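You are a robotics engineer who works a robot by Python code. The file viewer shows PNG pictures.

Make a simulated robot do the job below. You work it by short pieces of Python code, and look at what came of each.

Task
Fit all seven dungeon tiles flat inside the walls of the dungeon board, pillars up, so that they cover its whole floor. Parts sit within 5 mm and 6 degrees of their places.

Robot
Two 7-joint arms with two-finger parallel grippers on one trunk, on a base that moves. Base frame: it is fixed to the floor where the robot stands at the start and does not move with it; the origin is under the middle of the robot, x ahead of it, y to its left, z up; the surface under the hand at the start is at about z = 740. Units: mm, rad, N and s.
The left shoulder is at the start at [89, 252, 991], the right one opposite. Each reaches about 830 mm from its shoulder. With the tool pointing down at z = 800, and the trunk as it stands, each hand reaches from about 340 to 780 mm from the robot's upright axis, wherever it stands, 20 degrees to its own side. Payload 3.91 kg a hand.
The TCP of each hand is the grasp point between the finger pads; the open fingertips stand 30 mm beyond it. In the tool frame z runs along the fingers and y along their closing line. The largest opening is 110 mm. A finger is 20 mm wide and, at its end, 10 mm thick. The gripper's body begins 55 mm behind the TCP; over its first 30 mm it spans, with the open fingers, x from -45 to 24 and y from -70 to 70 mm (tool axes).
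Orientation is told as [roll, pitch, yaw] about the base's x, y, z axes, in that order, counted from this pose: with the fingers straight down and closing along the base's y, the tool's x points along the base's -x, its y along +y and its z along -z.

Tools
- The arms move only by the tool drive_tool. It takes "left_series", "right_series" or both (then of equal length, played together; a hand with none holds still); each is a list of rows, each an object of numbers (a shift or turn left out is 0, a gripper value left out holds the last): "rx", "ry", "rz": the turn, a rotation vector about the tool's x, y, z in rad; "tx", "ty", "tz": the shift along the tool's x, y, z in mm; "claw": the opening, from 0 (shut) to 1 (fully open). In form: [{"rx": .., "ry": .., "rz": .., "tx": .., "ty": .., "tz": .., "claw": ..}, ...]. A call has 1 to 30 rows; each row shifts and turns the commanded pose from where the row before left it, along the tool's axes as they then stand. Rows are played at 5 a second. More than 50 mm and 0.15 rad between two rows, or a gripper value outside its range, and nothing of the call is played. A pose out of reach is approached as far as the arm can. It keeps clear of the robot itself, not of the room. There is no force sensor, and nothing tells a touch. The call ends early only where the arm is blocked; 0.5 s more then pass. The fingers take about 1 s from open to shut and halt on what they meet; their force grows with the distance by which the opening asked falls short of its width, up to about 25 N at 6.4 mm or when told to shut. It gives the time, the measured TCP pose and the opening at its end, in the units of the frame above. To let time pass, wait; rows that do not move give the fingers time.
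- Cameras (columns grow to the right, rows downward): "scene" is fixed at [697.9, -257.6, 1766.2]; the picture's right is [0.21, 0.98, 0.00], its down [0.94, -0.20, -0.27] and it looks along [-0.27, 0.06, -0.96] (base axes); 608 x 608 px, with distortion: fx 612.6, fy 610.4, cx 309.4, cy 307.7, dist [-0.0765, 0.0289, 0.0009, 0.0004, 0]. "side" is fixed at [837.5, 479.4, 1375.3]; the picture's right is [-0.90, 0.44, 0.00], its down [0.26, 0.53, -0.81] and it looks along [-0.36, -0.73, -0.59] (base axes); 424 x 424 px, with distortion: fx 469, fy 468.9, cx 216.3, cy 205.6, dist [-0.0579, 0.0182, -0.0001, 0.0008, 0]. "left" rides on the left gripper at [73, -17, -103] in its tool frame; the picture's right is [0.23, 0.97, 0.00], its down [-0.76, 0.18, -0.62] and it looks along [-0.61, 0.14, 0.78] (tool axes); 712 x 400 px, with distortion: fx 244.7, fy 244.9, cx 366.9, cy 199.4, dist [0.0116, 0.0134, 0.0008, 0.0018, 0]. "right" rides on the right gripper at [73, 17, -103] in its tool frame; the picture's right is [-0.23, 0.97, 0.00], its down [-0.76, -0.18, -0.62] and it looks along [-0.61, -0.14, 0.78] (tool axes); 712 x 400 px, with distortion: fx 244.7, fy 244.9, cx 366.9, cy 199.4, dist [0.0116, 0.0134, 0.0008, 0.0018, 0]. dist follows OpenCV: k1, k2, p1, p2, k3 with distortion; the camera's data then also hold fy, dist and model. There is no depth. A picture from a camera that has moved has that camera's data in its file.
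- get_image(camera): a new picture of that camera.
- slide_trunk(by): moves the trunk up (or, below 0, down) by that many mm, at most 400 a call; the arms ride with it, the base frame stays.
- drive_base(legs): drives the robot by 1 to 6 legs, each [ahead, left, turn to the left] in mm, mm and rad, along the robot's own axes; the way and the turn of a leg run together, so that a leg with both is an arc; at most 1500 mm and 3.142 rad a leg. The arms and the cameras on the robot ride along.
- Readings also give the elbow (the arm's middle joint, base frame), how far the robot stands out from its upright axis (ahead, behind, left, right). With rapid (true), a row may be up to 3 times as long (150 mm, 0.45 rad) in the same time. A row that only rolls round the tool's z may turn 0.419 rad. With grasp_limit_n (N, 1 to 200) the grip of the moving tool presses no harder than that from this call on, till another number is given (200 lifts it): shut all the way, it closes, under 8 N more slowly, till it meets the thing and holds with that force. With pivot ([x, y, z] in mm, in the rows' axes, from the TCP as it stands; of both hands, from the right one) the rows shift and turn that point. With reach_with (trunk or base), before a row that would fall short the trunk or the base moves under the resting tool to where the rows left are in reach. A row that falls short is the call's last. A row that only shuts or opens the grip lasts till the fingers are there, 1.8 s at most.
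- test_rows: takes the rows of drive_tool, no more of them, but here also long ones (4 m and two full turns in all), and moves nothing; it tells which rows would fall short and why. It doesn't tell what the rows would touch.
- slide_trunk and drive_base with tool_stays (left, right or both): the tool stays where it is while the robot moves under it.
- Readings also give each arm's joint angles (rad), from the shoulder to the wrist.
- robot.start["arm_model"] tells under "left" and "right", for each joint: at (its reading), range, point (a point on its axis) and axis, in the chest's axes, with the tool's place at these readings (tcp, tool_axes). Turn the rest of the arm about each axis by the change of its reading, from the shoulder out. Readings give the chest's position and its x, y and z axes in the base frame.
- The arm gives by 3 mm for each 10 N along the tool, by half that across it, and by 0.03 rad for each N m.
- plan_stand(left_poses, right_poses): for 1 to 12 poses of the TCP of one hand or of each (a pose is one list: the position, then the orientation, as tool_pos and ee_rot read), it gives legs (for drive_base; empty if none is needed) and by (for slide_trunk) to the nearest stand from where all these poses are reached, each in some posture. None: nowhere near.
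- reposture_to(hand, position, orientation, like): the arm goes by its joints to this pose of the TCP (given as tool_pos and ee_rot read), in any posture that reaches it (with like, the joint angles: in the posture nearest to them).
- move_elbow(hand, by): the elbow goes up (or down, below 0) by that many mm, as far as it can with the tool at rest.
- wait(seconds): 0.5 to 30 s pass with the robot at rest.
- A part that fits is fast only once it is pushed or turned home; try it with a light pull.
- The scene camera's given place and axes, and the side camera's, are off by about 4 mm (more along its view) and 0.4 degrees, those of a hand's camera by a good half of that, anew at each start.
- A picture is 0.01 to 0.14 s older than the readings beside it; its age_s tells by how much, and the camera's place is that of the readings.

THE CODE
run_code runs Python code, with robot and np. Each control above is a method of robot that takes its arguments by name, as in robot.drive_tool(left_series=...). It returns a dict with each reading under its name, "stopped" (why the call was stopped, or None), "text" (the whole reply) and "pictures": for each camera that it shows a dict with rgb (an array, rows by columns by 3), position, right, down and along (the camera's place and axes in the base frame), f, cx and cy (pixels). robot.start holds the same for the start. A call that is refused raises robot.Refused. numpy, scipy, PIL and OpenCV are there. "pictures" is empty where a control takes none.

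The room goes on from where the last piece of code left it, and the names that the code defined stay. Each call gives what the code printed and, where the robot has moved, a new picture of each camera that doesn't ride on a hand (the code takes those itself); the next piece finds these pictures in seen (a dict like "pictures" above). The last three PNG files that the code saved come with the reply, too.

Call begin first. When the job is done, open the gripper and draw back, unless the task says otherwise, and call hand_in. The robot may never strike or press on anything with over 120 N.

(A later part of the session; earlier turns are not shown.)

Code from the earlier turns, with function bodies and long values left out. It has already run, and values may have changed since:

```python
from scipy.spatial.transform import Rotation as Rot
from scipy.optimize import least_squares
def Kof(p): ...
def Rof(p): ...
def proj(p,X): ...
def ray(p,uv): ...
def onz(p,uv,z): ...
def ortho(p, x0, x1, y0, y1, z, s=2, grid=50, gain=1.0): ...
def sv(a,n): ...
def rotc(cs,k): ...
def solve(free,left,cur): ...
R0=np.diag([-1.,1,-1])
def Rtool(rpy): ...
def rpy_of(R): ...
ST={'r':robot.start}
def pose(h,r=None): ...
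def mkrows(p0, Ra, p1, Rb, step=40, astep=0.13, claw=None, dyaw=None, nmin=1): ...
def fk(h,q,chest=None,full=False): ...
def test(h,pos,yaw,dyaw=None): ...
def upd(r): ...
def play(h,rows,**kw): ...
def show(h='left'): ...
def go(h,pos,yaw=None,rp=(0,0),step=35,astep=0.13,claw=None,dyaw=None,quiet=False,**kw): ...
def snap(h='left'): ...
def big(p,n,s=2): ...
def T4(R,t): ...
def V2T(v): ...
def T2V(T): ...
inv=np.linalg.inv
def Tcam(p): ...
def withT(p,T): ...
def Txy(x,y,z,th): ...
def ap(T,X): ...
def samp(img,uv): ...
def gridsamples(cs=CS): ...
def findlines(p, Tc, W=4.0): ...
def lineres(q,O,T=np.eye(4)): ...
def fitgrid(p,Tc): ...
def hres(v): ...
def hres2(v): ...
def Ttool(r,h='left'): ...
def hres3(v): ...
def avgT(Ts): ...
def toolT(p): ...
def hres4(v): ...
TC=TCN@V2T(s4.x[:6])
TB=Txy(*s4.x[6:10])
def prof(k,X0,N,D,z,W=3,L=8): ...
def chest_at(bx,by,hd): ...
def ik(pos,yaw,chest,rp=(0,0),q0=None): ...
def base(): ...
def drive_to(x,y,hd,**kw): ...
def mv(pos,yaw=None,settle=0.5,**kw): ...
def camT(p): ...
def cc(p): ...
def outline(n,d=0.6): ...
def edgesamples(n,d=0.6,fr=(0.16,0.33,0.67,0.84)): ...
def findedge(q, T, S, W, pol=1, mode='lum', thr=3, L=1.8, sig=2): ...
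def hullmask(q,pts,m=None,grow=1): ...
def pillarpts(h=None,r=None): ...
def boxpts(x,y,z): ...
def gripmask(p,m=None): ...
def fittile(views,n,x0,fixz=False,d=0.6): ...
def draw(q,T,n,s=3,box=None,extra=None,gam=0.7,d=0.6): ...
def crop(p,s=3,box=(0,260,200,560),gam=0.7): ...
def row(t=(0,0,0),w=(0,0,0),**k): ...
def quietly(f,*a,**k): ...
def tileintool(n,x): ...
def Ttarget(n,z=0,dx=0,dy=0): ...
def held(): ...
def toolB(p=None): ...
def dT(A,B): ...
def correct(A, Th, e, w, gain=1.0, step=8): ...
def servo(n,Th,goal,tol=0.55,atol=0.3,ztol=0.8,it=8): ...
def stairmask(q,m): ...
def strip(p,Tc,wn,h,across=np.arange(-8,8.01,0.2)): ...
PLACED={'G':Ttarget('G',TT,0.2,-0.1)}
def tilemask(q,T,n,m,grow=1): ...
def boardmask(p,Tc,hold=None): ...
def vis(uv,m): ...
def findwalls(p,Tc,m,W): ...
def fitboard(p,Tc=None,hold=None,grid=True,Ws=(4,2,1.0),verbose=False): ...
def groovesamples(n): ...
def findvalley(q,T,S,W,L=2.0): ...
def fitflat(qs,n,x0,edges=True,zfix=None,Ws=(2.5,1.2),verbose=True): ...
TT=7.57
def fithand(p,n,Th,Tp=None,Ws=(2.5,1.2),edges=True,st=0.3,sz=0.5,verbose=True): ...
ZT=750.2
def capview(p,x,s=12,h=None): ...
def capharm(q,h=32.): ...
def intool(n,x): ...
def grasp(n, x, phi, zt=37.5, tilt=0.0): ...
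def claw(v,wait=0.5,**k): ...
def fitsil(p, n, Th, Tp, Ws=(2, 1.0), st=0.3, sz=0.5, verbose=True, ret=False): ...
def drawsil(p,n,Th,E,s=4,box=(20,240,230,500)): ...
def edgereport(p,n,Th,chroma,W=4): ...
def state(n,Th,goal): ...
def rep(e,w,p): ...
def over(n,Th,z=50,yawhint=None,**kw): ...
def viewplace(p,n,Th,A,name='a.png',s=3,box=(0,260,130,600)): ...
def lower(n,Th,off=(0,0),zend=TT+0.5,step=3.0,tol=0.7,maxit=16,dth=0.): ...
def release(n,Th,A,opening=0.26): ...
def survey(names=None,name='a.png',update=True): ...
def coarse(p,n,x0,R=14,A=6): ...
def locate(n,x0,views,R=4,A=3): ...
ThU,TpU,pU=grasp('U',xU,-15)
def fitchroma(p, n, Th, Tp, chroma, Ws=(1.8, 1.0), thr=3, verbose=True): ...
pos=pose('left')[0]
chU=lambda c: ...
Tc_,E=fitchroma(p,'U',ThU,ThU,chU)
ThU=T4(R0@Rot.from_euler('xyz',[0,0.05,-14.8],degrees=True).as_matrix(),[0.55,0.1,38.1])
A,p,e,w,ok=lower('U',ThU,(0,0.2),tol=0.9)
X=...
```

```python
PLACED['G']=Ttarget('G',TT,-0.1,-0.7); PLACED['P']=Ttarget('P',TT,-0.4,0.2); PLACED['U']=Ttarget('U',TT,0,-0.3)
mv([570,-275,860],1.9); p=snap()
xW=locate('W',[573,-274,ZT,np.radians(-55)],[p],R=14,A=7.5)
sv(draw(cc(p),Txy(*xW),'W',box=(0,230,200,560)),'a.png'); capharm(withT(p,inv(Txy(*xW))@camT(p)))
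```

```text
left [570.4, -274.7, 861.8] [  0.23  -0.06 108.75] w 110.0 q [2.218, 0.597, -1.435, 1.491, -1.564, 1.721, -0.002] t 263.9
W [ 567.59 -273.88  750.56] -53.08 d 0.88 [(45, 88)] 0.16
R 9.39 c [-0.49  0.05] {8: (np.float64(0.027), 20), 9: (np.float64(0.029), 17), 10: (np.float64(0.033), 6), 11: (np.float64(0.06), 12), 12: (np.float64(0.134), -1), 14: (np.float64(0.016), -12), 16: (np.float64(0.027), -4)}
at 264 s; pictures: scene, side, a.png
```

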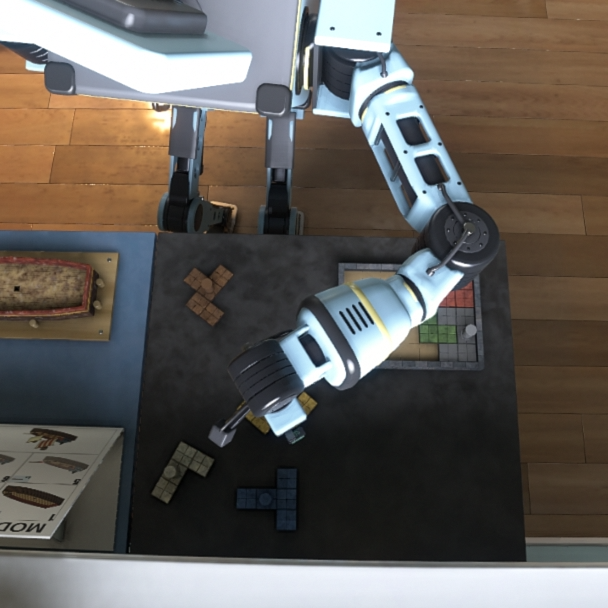

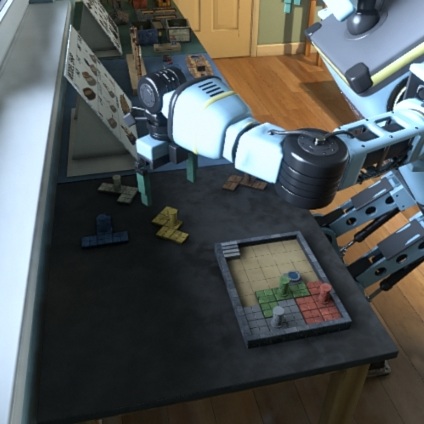

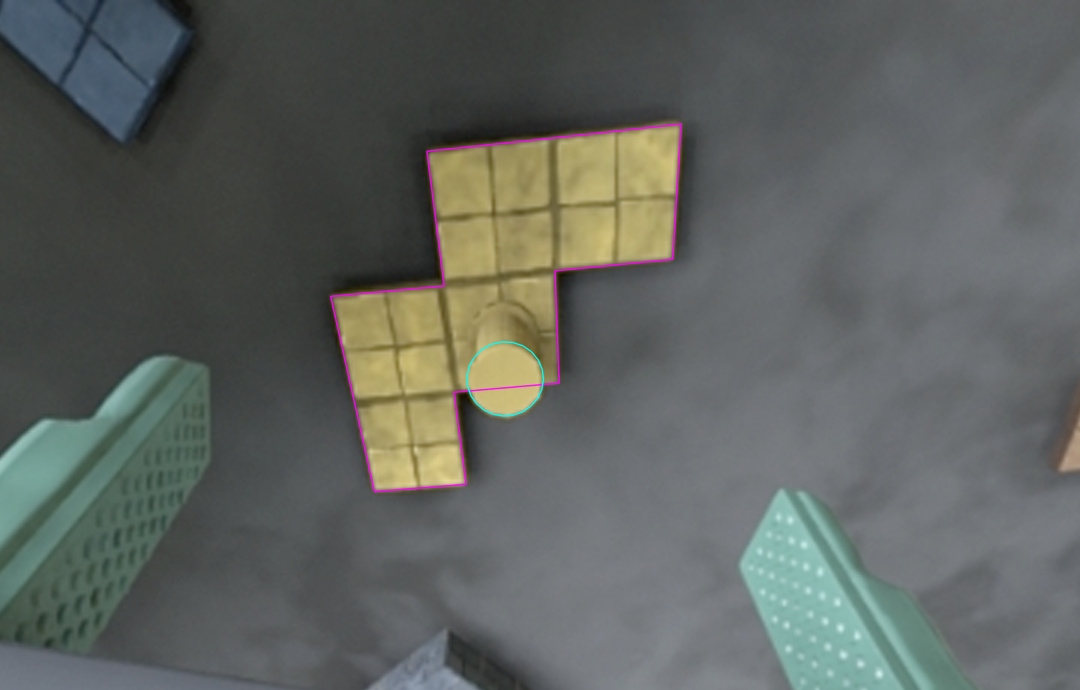

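```python
ThW,TpW,pW=grasp('W',xW,-165,zt=39)
```

```text
off [-1.08  1.99 39.94] [ 0.18  0.06 -3.15]
 off [-1.18 -0.49 -0.83] [ 0.18  0.1  -0.07]
 off [-1.21 -0.49 31.2 ] [ 0.18  0.1  -0.04]
 off [ 0.19 -1.08 -0.06] [-0.21 -0.09 -0.3 ]
 off [0.54 0.25 0.1 ] [-0.18 -0.02  0.41]
width 17.1
in hand [ 0.26 -0.2  40.15] [   0.66   -0.66 -165.5 ] n 26 61 d 0.84 res 0.2
in hand [ 0.28 -0.23 40.45] [   0.94   -1.56 -165.52] n 26 61 d 0.78 res 0.19
in hand [ 0.3  -0.29 40.36] [   0.83   -1.54 -165.48] n 26 61 d 0.81 res 0.16
left [569.0, -273.9, 800.3] [  0.23  -0.23 112.19] w 17.1 q [2.143, 0.609, -1.496, 1.517, -1.614, 1.614, 0.066] t 275.1
in hand [ 0.3  -0.29 40.03] [   0.44   -0.82 -165.42] n 26 61 d 0.85 res 0.17
at 275 s; pictures: scene, side, a.png
```

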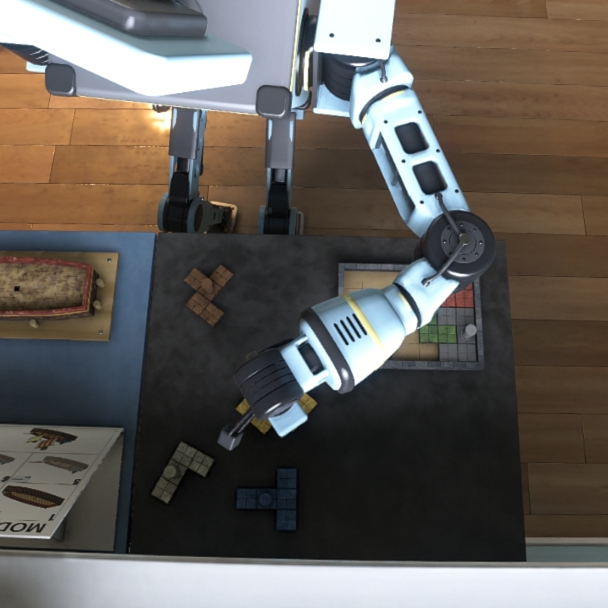

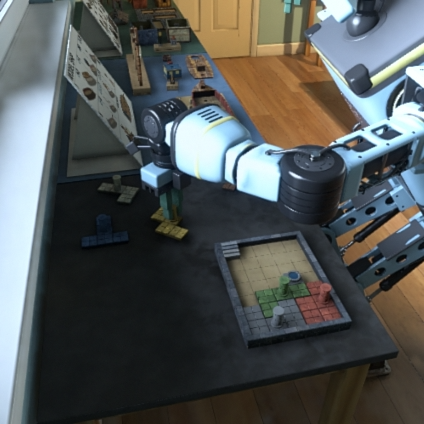

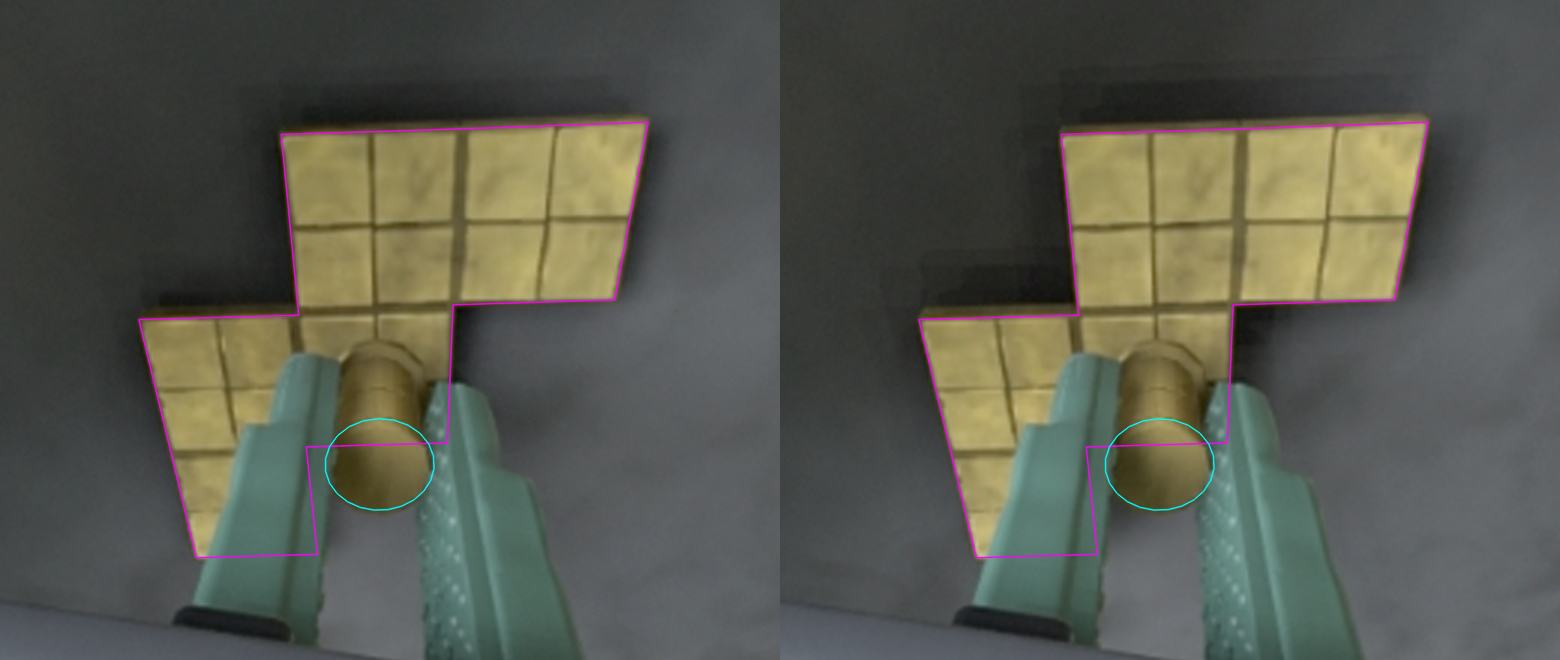

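```python
def carry_fit(n,Th,Tp,stops):
    Ts=[]
    for pos,yaw in stops:
        mv(pos,yaw,step=15,astep=0.1); held(); p=snap()
        Ts.append(fithand(p,n,Th,Tp,st=0.1,sz=0.4))
    return Ts
pos=pose('left')[0]
Ts=[fithand(pW,'W',ThW,TpW,st=0.1,sz=0.4)]+carry_fit('W',ThW,TpW,[([pos[0],pos[1],852],ST['yaw']),([580,-260,852],0.7),([570,-260,852],-0.5)])
print('pre',TpW[:3,3].round(2))
ThW=avgT(Ts); print(ThW[:3,3].round(2))
mv([460,-60,855],-0.5,step=15); held(); p=snap(); fithand(p,'W',ThW,ThW,edges=False,st=0.1)
over('W',ThW,56); held()
A,p,e,w,ok=servo('W',ThW,Ttarget('W',25,0,-0.5),tol=0.55,ztol=1.5)
viewplace(p,'W',ThW,A,'a.png')
```

```text
in hand [ 0.33 -0.31 39.58] [  -0.09   -0.01 -165.35] n 26 61 d 0.91 res 0.19
left [569.8, -273.3, 851.7] [ -0.11   0.   112.19] w 17.1 q [2.217, 0.607, -1.454, 1.511, -1.567, 1.698, 0.066] t 276.8
in hand [ 0.5  -0.5  39.22] [  -0.2    -0.04 -165.29] n 26 61 d 1.03 res 0.18
left [580.2, -260.5, 852.2] [ 0.   -0.06 40.11] w 17.1 q [2.22, 0.628, -1.452, 1.489, -1.566, 1.7, -1.236] t 280.3
in hand [ 0.24 -0.41 38.56] [  -0.17   -0.04 -165.26] n 26 60 d 1.21 res 0.26
left [568.3, -261.5, 851.5] [ -0.23  -0.11 -28.42] w 17.1 q [2.201, 0.644, -1.44, 1.543, -1.571, 1.7, -2.393] t 283.8
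in hand [ 0.31 -0.09 38.32] [  -0.18   -0.   -165.36] n 24 59 d 1.21 res 0.22
pre [ 0.54  0.25 39.1 ]
[ 0.35 -0.33 38.92]
left [462.4, -57.7, 857.7] [ -0.17  -0.23 -28.71] w 17.1 q [2.182, 1.346, -1.374, 2.18, -1.47, 1.716, -2.457] t 287.8
in hand [ 0.11  0.11 39.34] [  -0.18   -0.02 -165.23] n 24 0 d 0.83 res 0.15
left [424.7, -46.7, 844.5] [ -0.29   0.23 -28.3 ] w 17.1 q [2.149, 1.44, -1.367, 2.313, -1.466, 1.686, -2.412] t 289.4
e [-2.26 -1.02 28.47] w [-0.1   0.38 -0.18] width 17.1 (9, 25, 84, 0.47)
e [ 1.02  0.95 -0.07] w [-0.15  0.36 -0.21] width 17.1 (11, 23, 70, 0.53)
e [ 0.1  -0.05 -0.28] w [-0.15  0.39 -0.2 ] width 17.1 (11, 23, 75, 0.48)
at 292 s; pictures: scene, side, a.png
```

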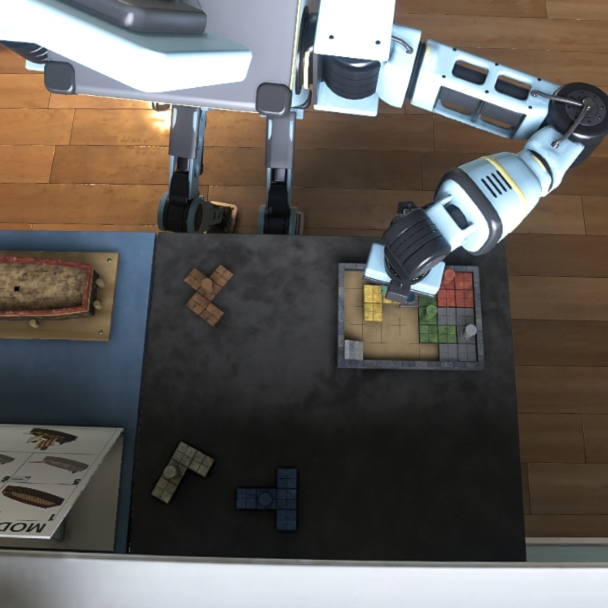

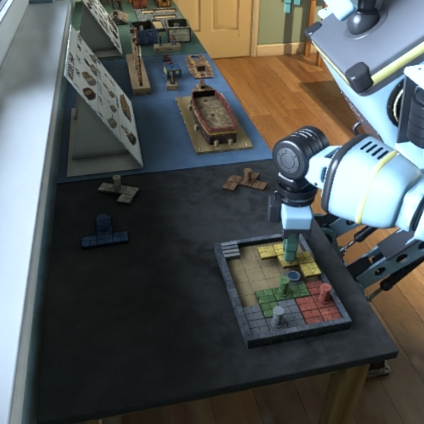

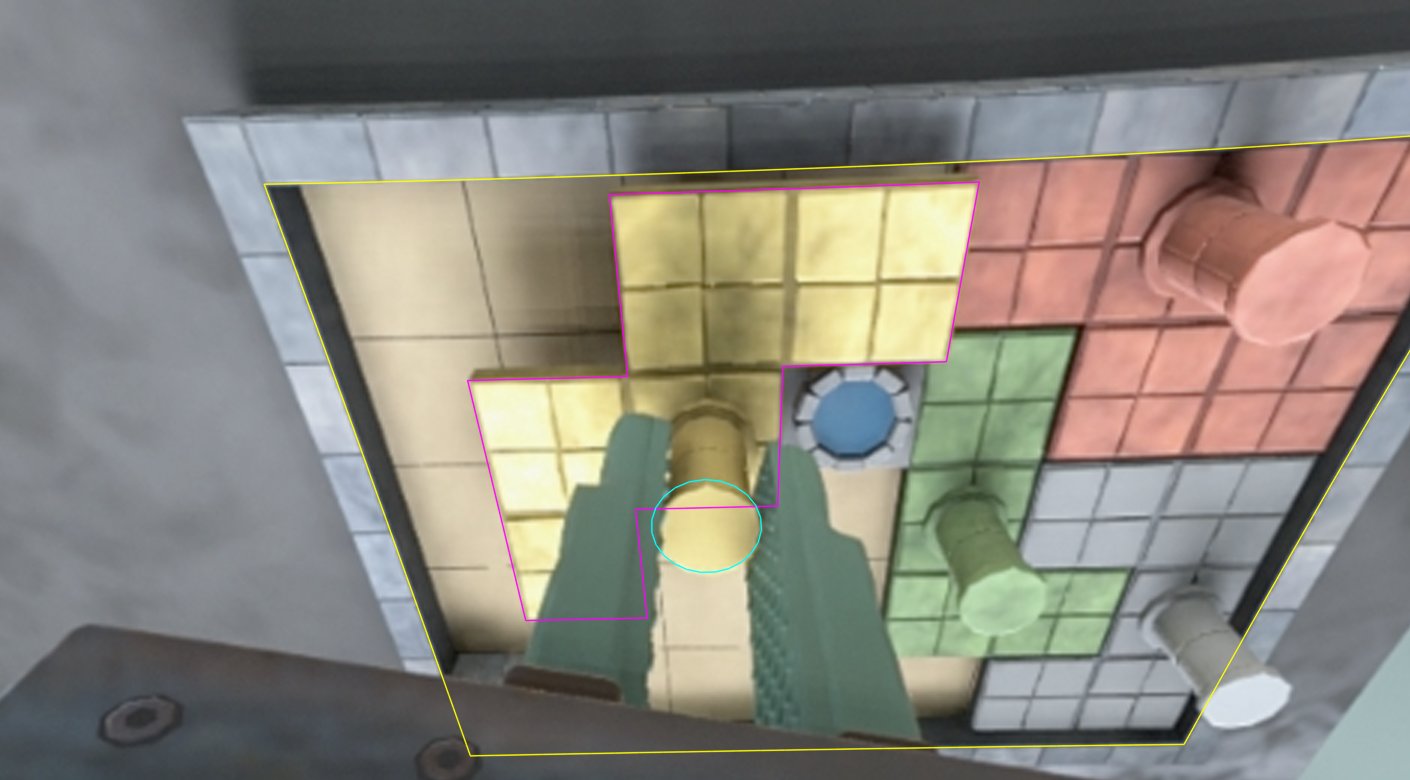

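```python
def lower(n,Th,off=(0,0),zend=TT+0.6,step=3.0,tol=0.7,maxit=20,dth=0.):
    goal=Ttarget(n,0,*off)@Txy(0,0,0,np.radians(dth)); A,p,e,w=state(n,Th,goal); rep(e,w,p); w0=w.copy(); zc=e[2]; lag0=0
    for i in range(maxit):
        z=e[2]
        if z<zend+0.3: return A,p,e,w,True
        if abs(e[:2]).max()>tol and z>13: dz=0; ee=np.r_[np.where(abs(e[:2])>tol,e[:2]*0.7,0),0]
        else: dz=min(step,z-zend+0.2); ee=np.r_[e[:2]*0.15,dz]
        correct(A,Th,ee,np.zeros(3)); zc-=dz
        A,p,e,w=state(n,Th,goal); rep(e,w,p); held(); lag=e[2]-zc
        if lag>2.2 or abs(np.degrees(w-w0)[:2]).max()>0.9:
            print('resisted? lag',round(lag,2)); return A,p,e,w,False
    return A,p,e,w,False
A,p,e,w,ok=lower('W',ThW,(0,-0.4)); print(ok); fithand(p,'W',ThW,ThW,edges=False,st=1); viewplace(p,'W',ThW,A,'b.png')
if ok:
    release('W',ThW,A); claw(1.0)
    X=ap(TB,[-25,-10,0]); mv([X[0],X[1],875],-0.3); _=survey()
```

```text
e [ 0.1  -0.15 24.72] w [-0.15  0.39 -0.2 ] width 17.1 (11, 23, 75, 0.49)
e [ 0.08 -0.18 22.46] w [-0.15  0.36 -0.19] width 17.1 (11, 23, 73, 0.55)
e [ 0.05 -0.13 20.2 ] w [-0.15  0.34 -0.2 ] width 17.1 (11, 22, 74, 0.62)
e [ 0.12 -1.14 16.7 ] w [-0.13  0.36 -0.22] width 17.1 (9, 22, 73, 0.59)
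e [ 0.15 -1.08 16.8 ] w [-0.13  0.3  -0.2 ] width 17.1 (10, 22, 74, 0.7)
e [-0.79  1.02 17.58] w [-0.14  0.3  -0.18] width 17.1 (10, 22, 74, 0.65)
e [ 0.24 -0.01 17.32] w [-0.13  0.35 -0.22] width 17.1 (11, 22, 72, 0.68)
e [ 0.25  0.09 14.1 ] w [-0.16  0.35 -0.19] width 17.1 (11, 22, 72, 0.64)
e [ 0.19  0.07 10.88] w [-0.15  0.31 -0.21] width 17.1 (11, 21, 73, 0.73)
e [0.33 0.04 8.06] w [-0.14  0.35 -0.2 ] width 17.1 (11, 20, 73, 0.72)
True
in hand [ 0.03  0.   39.13] [  -0.32    1.   -165.35] n 25 0 d 0.83 res 0.18
left [427.2, -46.2, 846.9] [ -0.29   0.23 -28.3 ] w 28.6 q [2.115, 1.435, -1.344, 2.299, -1.475, 1.686, -2.423] t 304.0
left [440.2, -24.8, 877.9] [  0.06  -0.11 -17.07] w 109.5 q [2.159, 1.463, -1.286, 2.243, -1.422, 1.765, -2.3] t 307.0
G [-0.11 31.33  7.73] -89.99 d 0.6 [(25, 0)] 0.09
   off [-0.11 -0.67] z 7.73 turn 0.01
P [-64.31  64.17   7.93] 180.04 d 0.6 [(42, 0)] 0.12
   off [-0.31  0.17] z 7.93 turn 0.04
U [31.99 95.71  8.05] 0.09 d 0.6 [(33, 0)] 0.1
   off [-0.01 -0.29] z 8.05 turn 0.09
W [-31.06 -32.05   7.15] 179.94 d 0.6 [(44, 0)] 0.13
   off [ 0.94 -0.05] z 7.15 turn -0.06
at 307 s; pictures: scene, side, b.png, a.png
```

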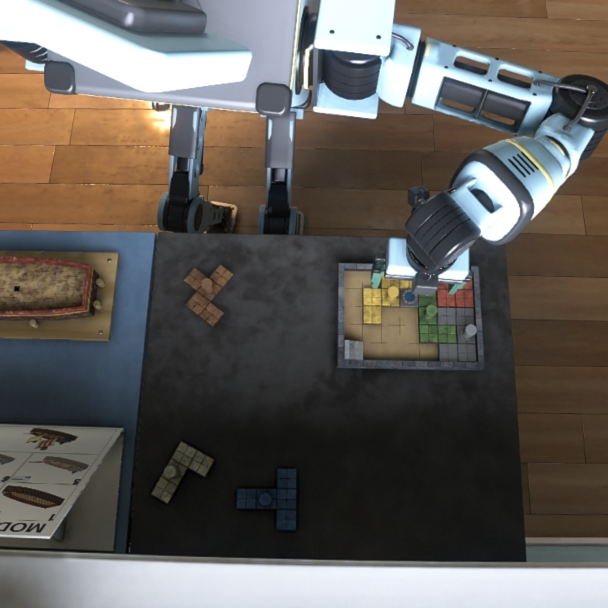

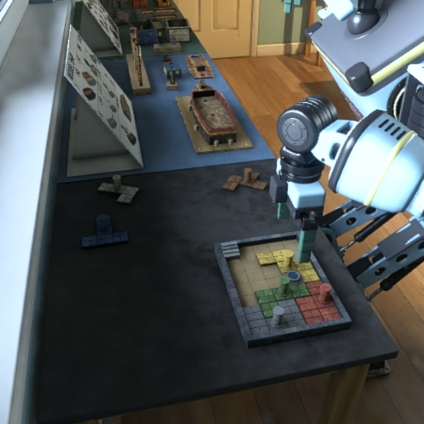

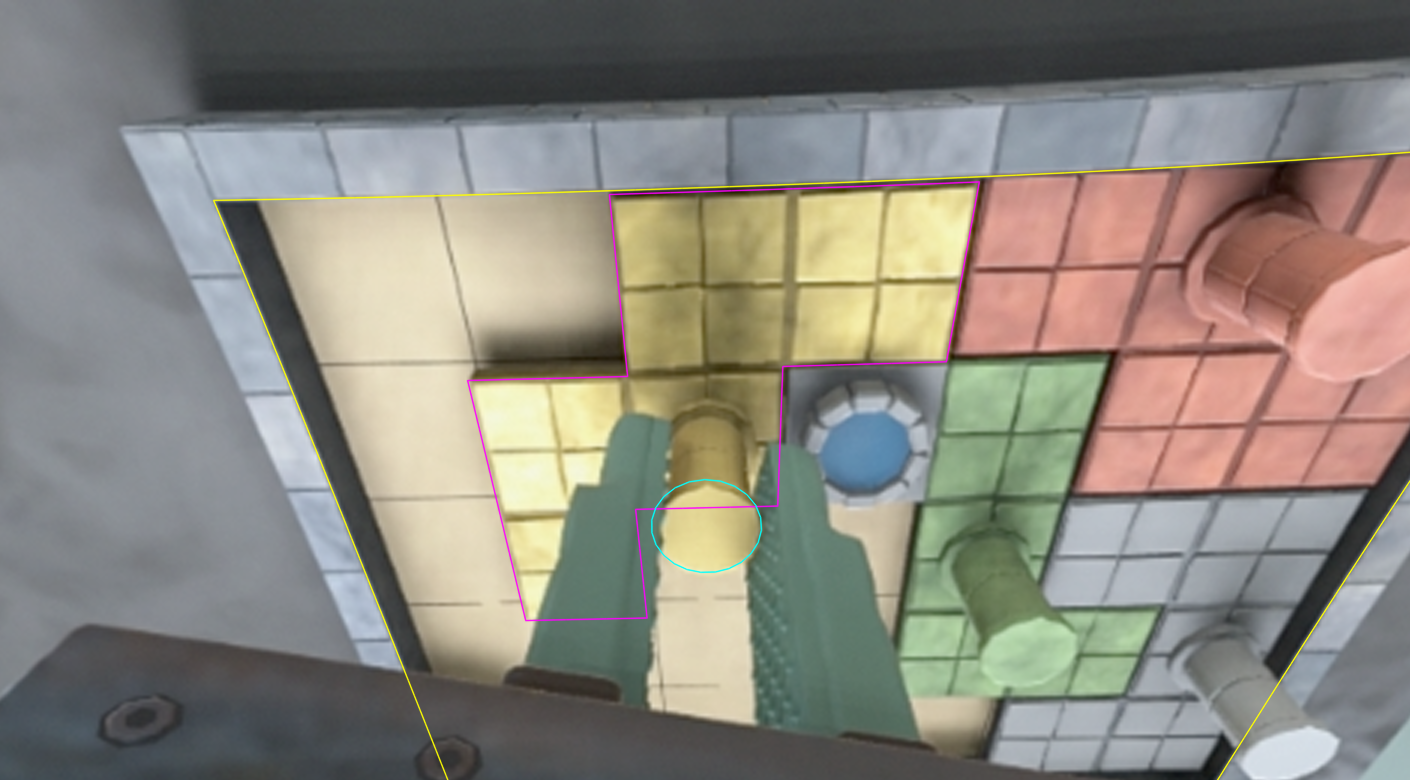

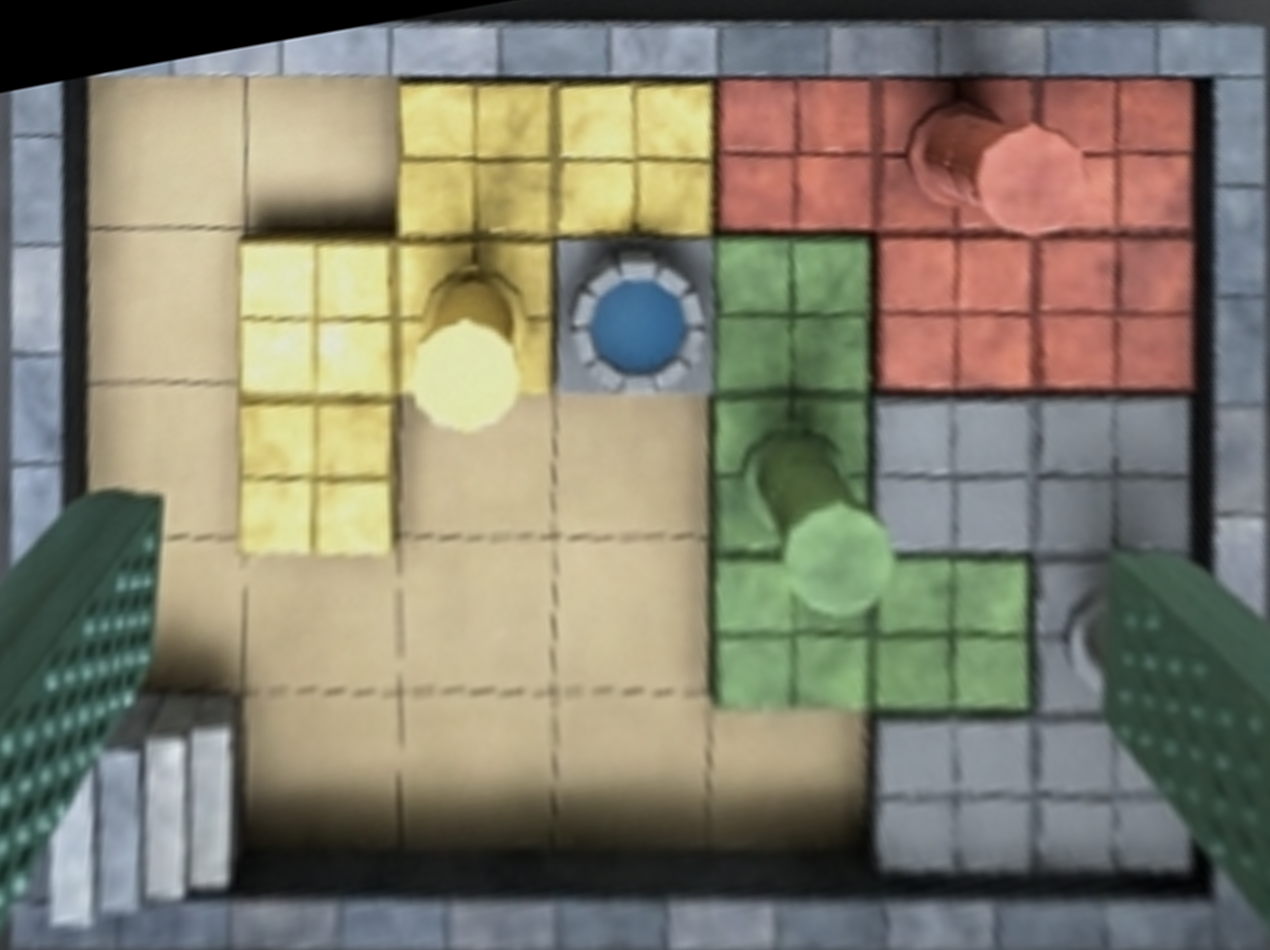

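```python
PLACED['W']=Ttarget('W',TT,0.55,-0.15)
mv([400,-200,875],0.2)
mv([345,-352,860],0.5); p=snap()
xF=locate('F',[343,-352,ZT,np.radians(-47)],[p],R=14,A=7.5)
sv(draw(cc(p),Txy(*xF),'F',box=(0,230,200,560)),'a.png'); capharm(withT(p,inv(Txy(*xF))@camT(p)))
```

```text
left [395.2, -195.9, 871.8] [ 0.17 -0.17 11.57] w 109.5 q [2.257, 0.925, -1.393, 2.279, -1.401, 1.721, -1.225] t 309.3
left [346.2, -356.1, 860.6] [ 0.17  0.17 28.53] w 109.5 q [2.255, 0.386, -1.468, 2.039, -1.463, 1.655, -0.637] t 311.2
F [ 343.87 -348.2   751.15] -49.97 d 1.15 [(46, 89)] 0.16
R 9.26 c [-0.09  0.38] {8: (np.float64(0.036), 7), 9: (np.float64(0.089), -11), 10: (np.float64(0.062), 16), 11: (np.float64(0.042), 4), 12: (np.float64(0.104), 2), 14: (np.float64(0.092), 9), 16: (np.float64(0.036), 7)}
at 311 s; pictures: scene, side, a.png
```

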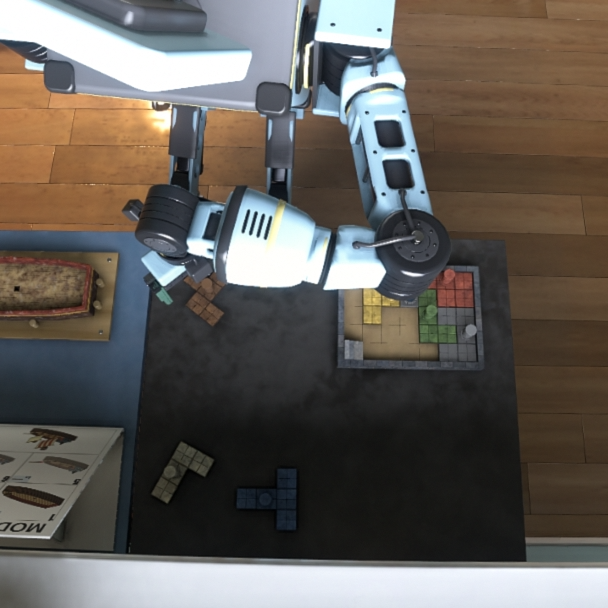

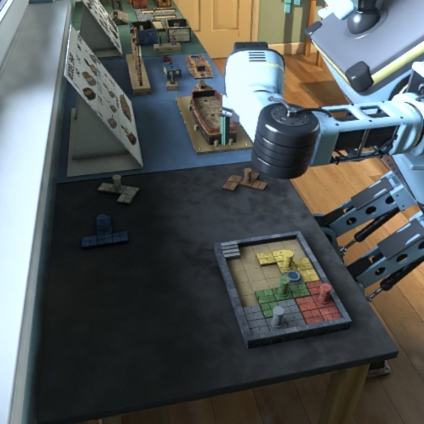

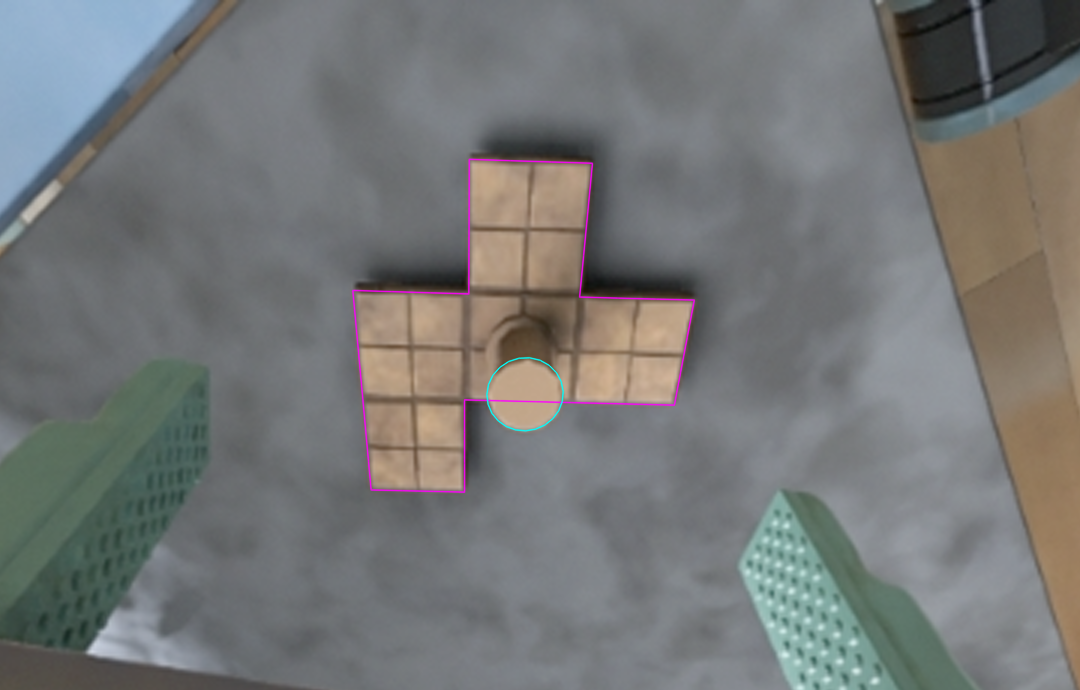

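```python
ThF,TpF,pF=grasp('F',xF,-75,zt=38)
```

```text
off [-3.34  7.72 38.98] [ 0.1  -0.24  3.57]
 off [3.21 0.99 0.07] [-0.12  0.09 -0.2 ]
 off [ 0.82 -0.84  0.28] [-0.14  0.17  0.43]
 off [ 0.82 -0.84 32.27] [-0.14  0.17  0.43]
 off [ 0.11 -1.12  0.64] [ 0.1  -0.25 -0.17]
 off [-0.25  1.15 -0.28] [-0.22  0.17 -0.13]
 off [ 0.01  0.84 -0.17] [ 0.24  0.09 -0.02]
 off [-0.22 -0.49 -0.19] [ 0.21  0.13 -0.18]
width 17.6
in hand [-0.4   0.18 38.06] [ -0.13  -0.21 -74.77] n 16 57 d 1.11 res 0.28
in hand [-0.43  0.17 38.07] [ -0.1   -0.2  -74.77] n 16 57 d 1.09 res 0.28
in hand [-0.45  0.12 38.13] [  0.01  -0.18 -74.68] n 16 57 d 1.08 res 0.3
left [344.2, -348.0, 802.9] [-0.06  0.11 24.75] w 17.6 q [2.147, 0.419, -1.545, 2.087, -1.606, 1.593, -0.696] t 325.1
in hand [-0.42  0.11 38.1 ] [ -0.12  -0.17 -74.69] n 16 57 d 1.09 res 0.3
at 325 s; pictures: scene, side, a.png
```

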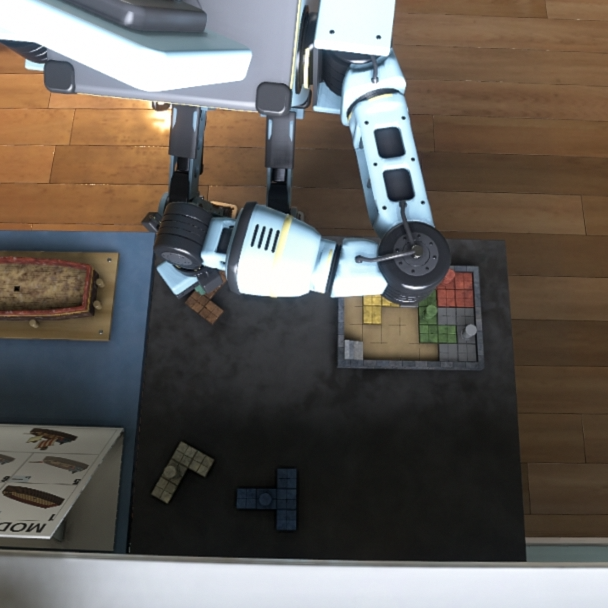

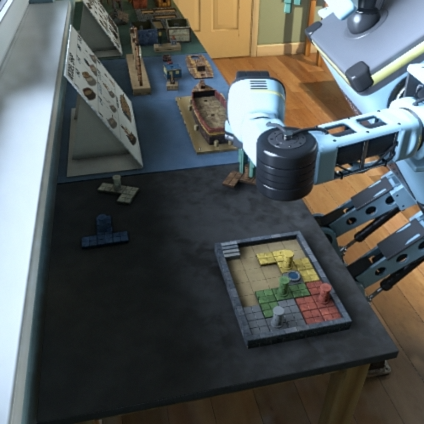

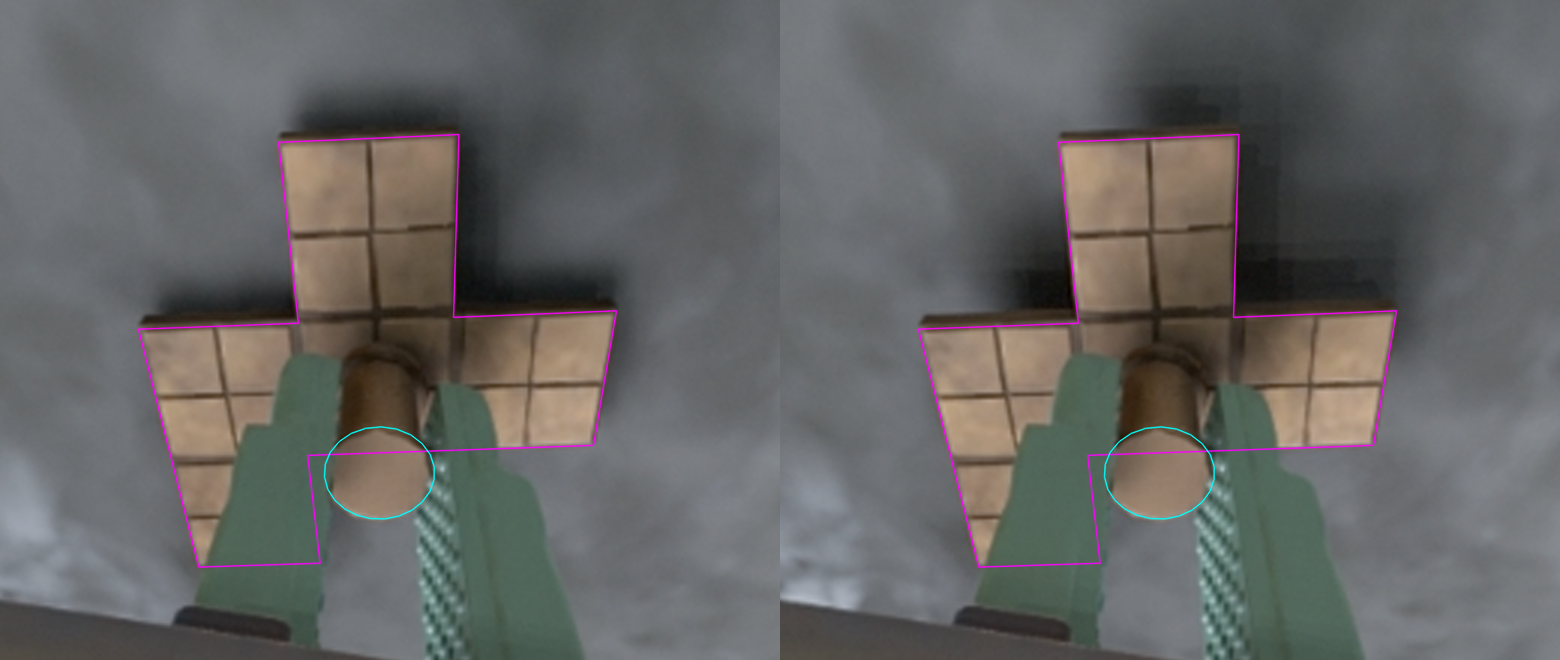

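```python
pos=pose('left')[0]
Ts=[fithand(pF,'F',ThF,TpF,st=0.1,sz=0.4)]+carry_fit('F',ThF,TpF,[([pos[0],pos[1],852],ST['yaw']),([450,-300,852],1.2),([520,-280,852],2.0),([520,-270,852],2.64)])
print('pre',TpF[:3,3].round(2)); ThF=avgT(Ts); print(ThF[:3,3].round(2))
over('F',ThF,58); held(); p=snap(); fithand(p,'F',ThF,ThF,edges=False,st=0.1)
A,p,e,w,ok=servo('F',ThF,Ttarget('F',36,0.15,0.7),tol=0.55,ztol=1.5)
viewplace(p,'F',ThF,A,'a.png')
```

```text
in hand [-0.41  0.11 38.07] [ -0.17  -0.17 -74.69] n 16 57 d 1.1 res 0.29
left [342.0, -348.5, 849.8] [ 0.17 -0.06 24.81] w 17.6 q [2.224, 0.407, -1.464, 2.079, -1.489, 1.665, -0.686] t 326.8
in hand [-0.35  0.02 37.92] [ -0.15  -0.17 -74.72] n 16 57 d 1.19 res 0.2
left [452.0, -299.3, 853.5] [-0.11 -0.06 68.75] w 17.6 q [2.217, 0.609, -1.461, 1.906, -1.517, 1.682, -0.297] t 329.4
in hand [-0.31 -0.11 38.64] [ -0.14  -0.18 -74.77] n 16 57 d 0.94 res 0.23
left [518.5, -280.2, 849.3] [  0.11   0.   114.71] w 17.6 q [2.203, 0.637, -1.459, 1.705, -1.55, 1.684, 0.274] t 332.1
in hand [ 0.15 -0.22 38.2 ] [ -0.14   0.02 -74.84] n 17 57 d 1.09 res 0.19
left [521.1, -268.7, 852.8] [  0.23   0.17 151.2 ] w 17.6 q [2.199, 0.668, -1.443, 1.724, -1.55, 1.695, 0.899] t 334.3
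in hand [ 0.24 -0.04 38.32] [ -0.16   0.01 -74.83] n 17 57 d 1.16 res 0.15
pre [-0.22 -0.49 37.81]
[-0.14 -0.05 38.23]
left [480.2, -90.9, 849.6] [  0.11  -0.06 151.38] w 17.6 q [2.138, 1.218, -1.372, 2.105, -1.513, 1.707, 0.735] t 337.8
in hand [ 0.26 -0.08 38.53] [ -0.17  -0.08 -75.03] n 17 0 d 0.83 res 0.15
e [-2.64 -1.51 22.24] w [ 0.32 -0.34 -0.04] width 17.6 (10, 13, 52, 0.88)
e [ 0.82 -0.38  0.82] w [ 0.3  -0.11  0.06] width 17.6 (9, 11, 37, 0.55)
e [0.82 0.76 0.57] w [ 0.3  -0.08  0.07] width 17.6 (10, 11, 41, 0.49)
e [-0.17 -0.32  0.32] w [ 0.3  -0.13  0.04] width 17.6 (10, 11, 36, 0.59)
at 341 s; pictures: scene, side, a.png
```

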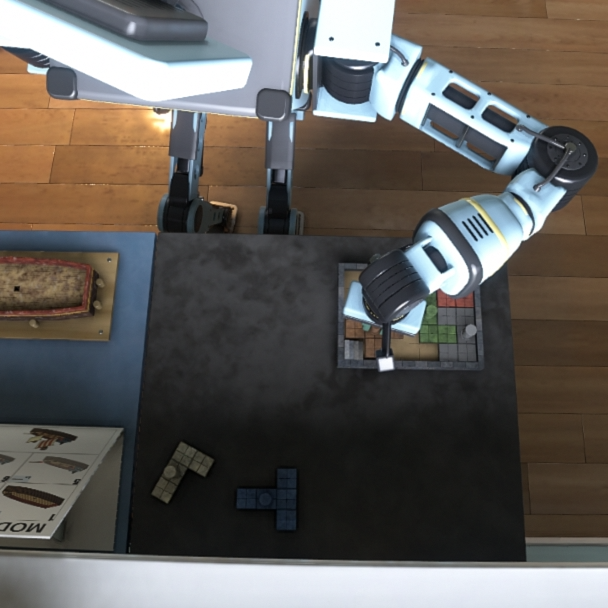

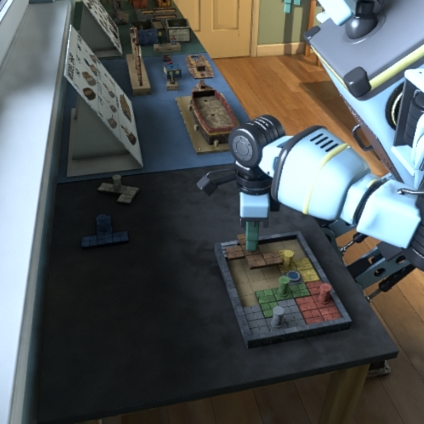

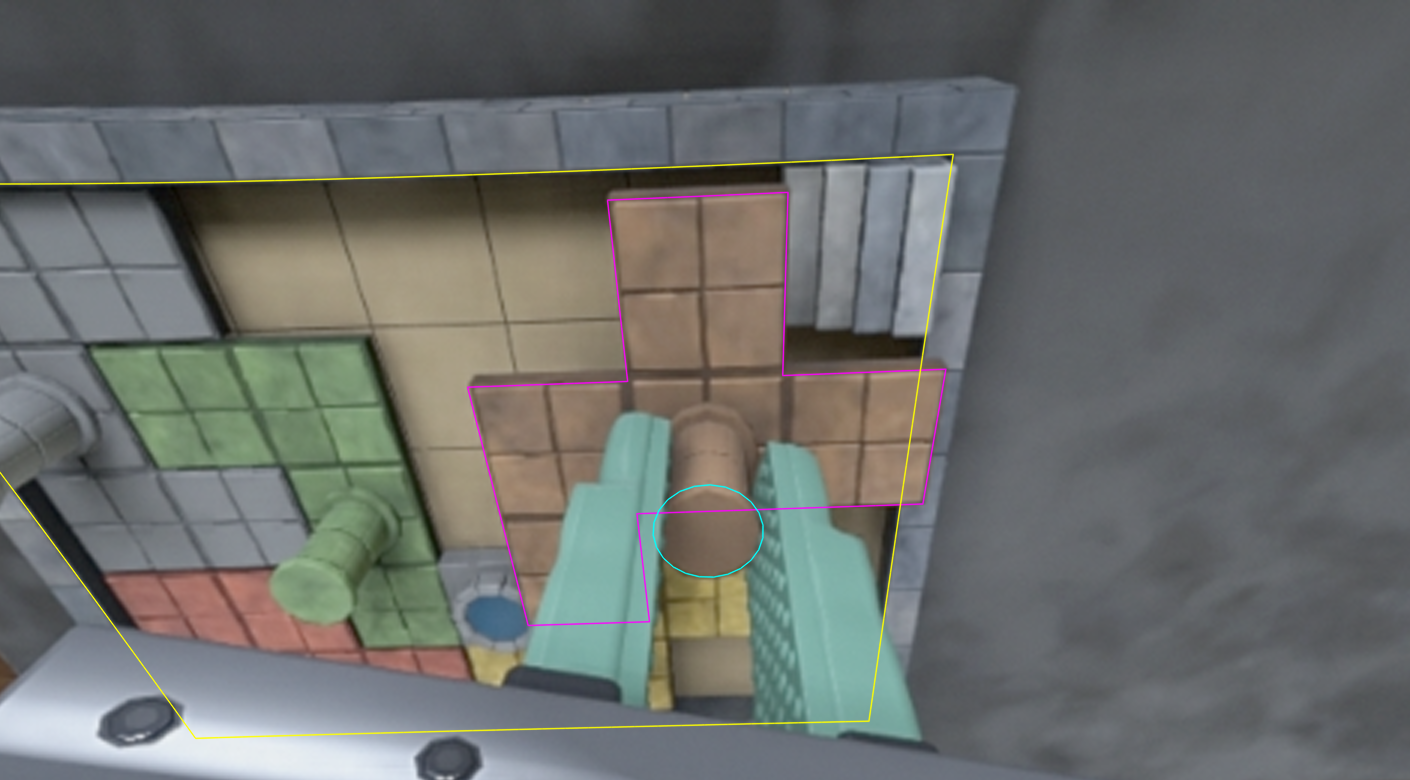

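```python
A,p,e,w,ok=lower('F',ThF,(0.1,0.5),maxit=24); print(ok); fithand(p,'F',ThF,ThF,edges=False,st=1); viewplace(p,'F',ThF,A,'b.png')
```

```text
e [-0.19 -0.1  36.25] w [ 0.31 -0.16  0.02] width 17.6 (10, 11, 39, 0.67)
e [-0.01 -0.14 33.56] w [ 0.29 -0.08  0.03] width 17.6 (10, 11, 39, 0.42)
e [ 0.06  0.43 29.9 ] w [ 0.3  -0.07  0.1 ] width 17.6 (10, 12, 40, 0.49)
e [ 0.37  0.61 27.61] w [ 0.3  -0.12  0.05] width 17.6 (8, 12, 41, 0.5)
e [ 0.56  0.59 25.05] w [ 0.27 -0.14  0.03] width 17.6 (9, 12, 40, 0.62)
e [ 0.72  0.66 21.9 ] w [ 0.28 -0.01  0.08] width 17.6 (11, 11, 46, 0.61)
e [-0.37  0.7  21.5 ] w [ 0.31 -0.12  0.06] width 17.6 (11, 11, 43, 0.71)
e [-0.31  0.71 19.4 ] w [0.25 0.01 0.07] width 17.6 (11, 12, 43, 0.56)
e [-0.27 -0.27 19.12] w [0.28 0.03 0.08] width 17.6 (12, 10, 44, 0.53)
e [-0.37 -0.29 16.1 ] w [ 0.3  -0.14  0.02] width 17.6 (9, 10, 44, 0.75)
e [-0.15 -1.12 13.02] w [0.3  0.03 0.09] width 17.6 (9, 10, 40, 0.64)
e [-0.33 -0.08 12.61] w [ 0.28 -0.12  0.02] width 17.6 (9, 11, 44, 0.66)
e [-0.37 -0.03  9.37] w [ 0.29 -0.11  0.04] width 17.6 (8, 11, 43, 0.64)
e [-0.26  0.02  8.21] w [ 0.27 -0.04  0.07] width 17.6 (9, 11, 47, 0.68)
True
in hand [ 0.34 -0.01 38.39] [ -0.78   0.23 -75.05] n 17 0 d 0.83 res 0.12
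at 354 s; pictures: scene, side, b.png
```

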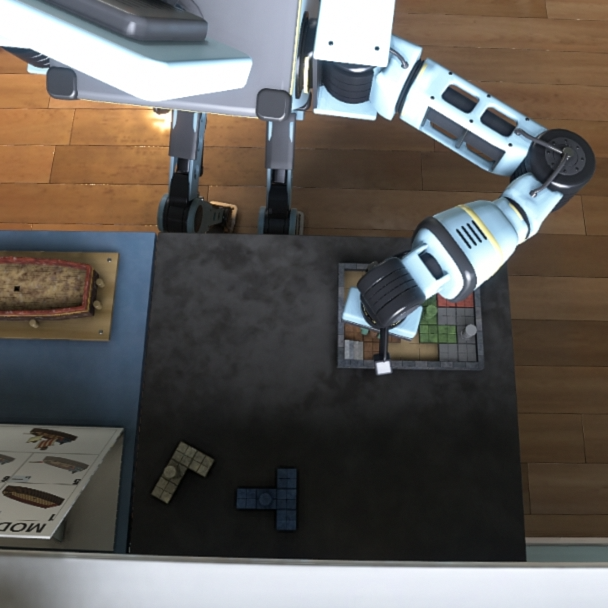

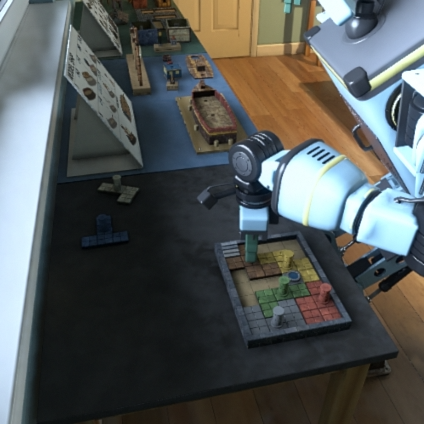

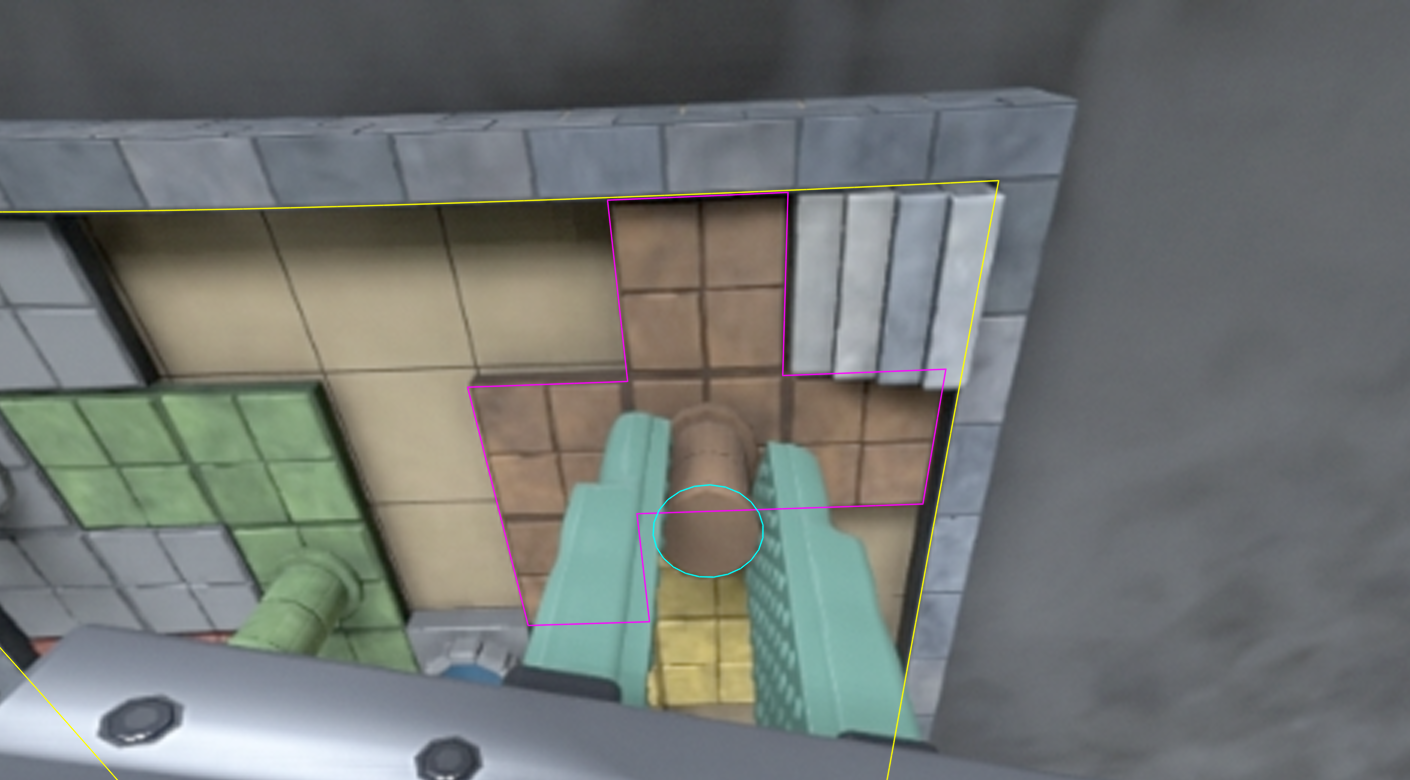

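```python
goal=Ttarget('F',8.1,0.1,-0.5)
for i in range(4):
    A,p,e,w=state('F',ThF,goal); rep(e,w,p)
    if abs(e[:2]).max()<0.55 and e[2]<0.9: break
    correct(A,ThF,e*[0.5,0.8,0.6],np.zeros(3))
release('F',ThF,A); claw(1.0)
X=ap(TB,[-15,-20,0]); mv([X[0],X[1],880],2.0); mv([X[0],X[1],880],-0.23); _=survey()
```

```text
e [-0.23  1.01  0.13] w [ 0.27 -0.01  0.08] width 17.6 (9, 11, 46, 0.7)
e [-0.48  0.05 -0.29] w [ 0.31 -0.16 -0.04] width 17.6 (10, 10, 44, 1.0)
left [481.7, -90.8, 847.5] [  0.    -0.11 151.38] w 28.7 q [2.155, 1.216, -1.356, 2.1, -1.499, 1.726, 0.733] t 358.6
left [445.7, -38.0, 881.1] [ -0.23   0.06 114.82] w 109.7 q [2.206, 1.41, -1.297, 2.222, -1.405, 1.789, 0.035] t 362.0
left [446.0, -39.7, 877.0] [ -0.11   0.17 -13.18] w 109.7 q [2.089, 1.405, -1.208, 2.218, -1.426, 1.785, -2.199] t 366.4
G [-0.16 31.41  7.61] -89.96 d 0.6 [(24, 0)] 0.1
   off [-0.16 -0.59] z 7.61 turn 0.04
P [-64.31  64.27   7.69] 179.97 d 0.6 [(40, 0)] 0.13
   off [-0.31  0.27] z 7.69 turn -0.03
U [32.01 95.77  7.94] 0.07 d 0.6 [(25, 0)] 0.1
   off [ 0.01 -0.23] z 7.94 turn 0.07
W [-31.13 -31.97   7.19] 179.9 d 0.6 [(44, 0)] 0.12
   off [0.87 0.03] z 7.19 turn -0.1
F [ 32.37 -64.75   7.8 ] 89.81 d 0.6 [(30, 0)] 0.07
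   off [ 0.37 -0.75] z 7.8 turn -0.19
at 366 s; pictures: scene, side, a.png
```

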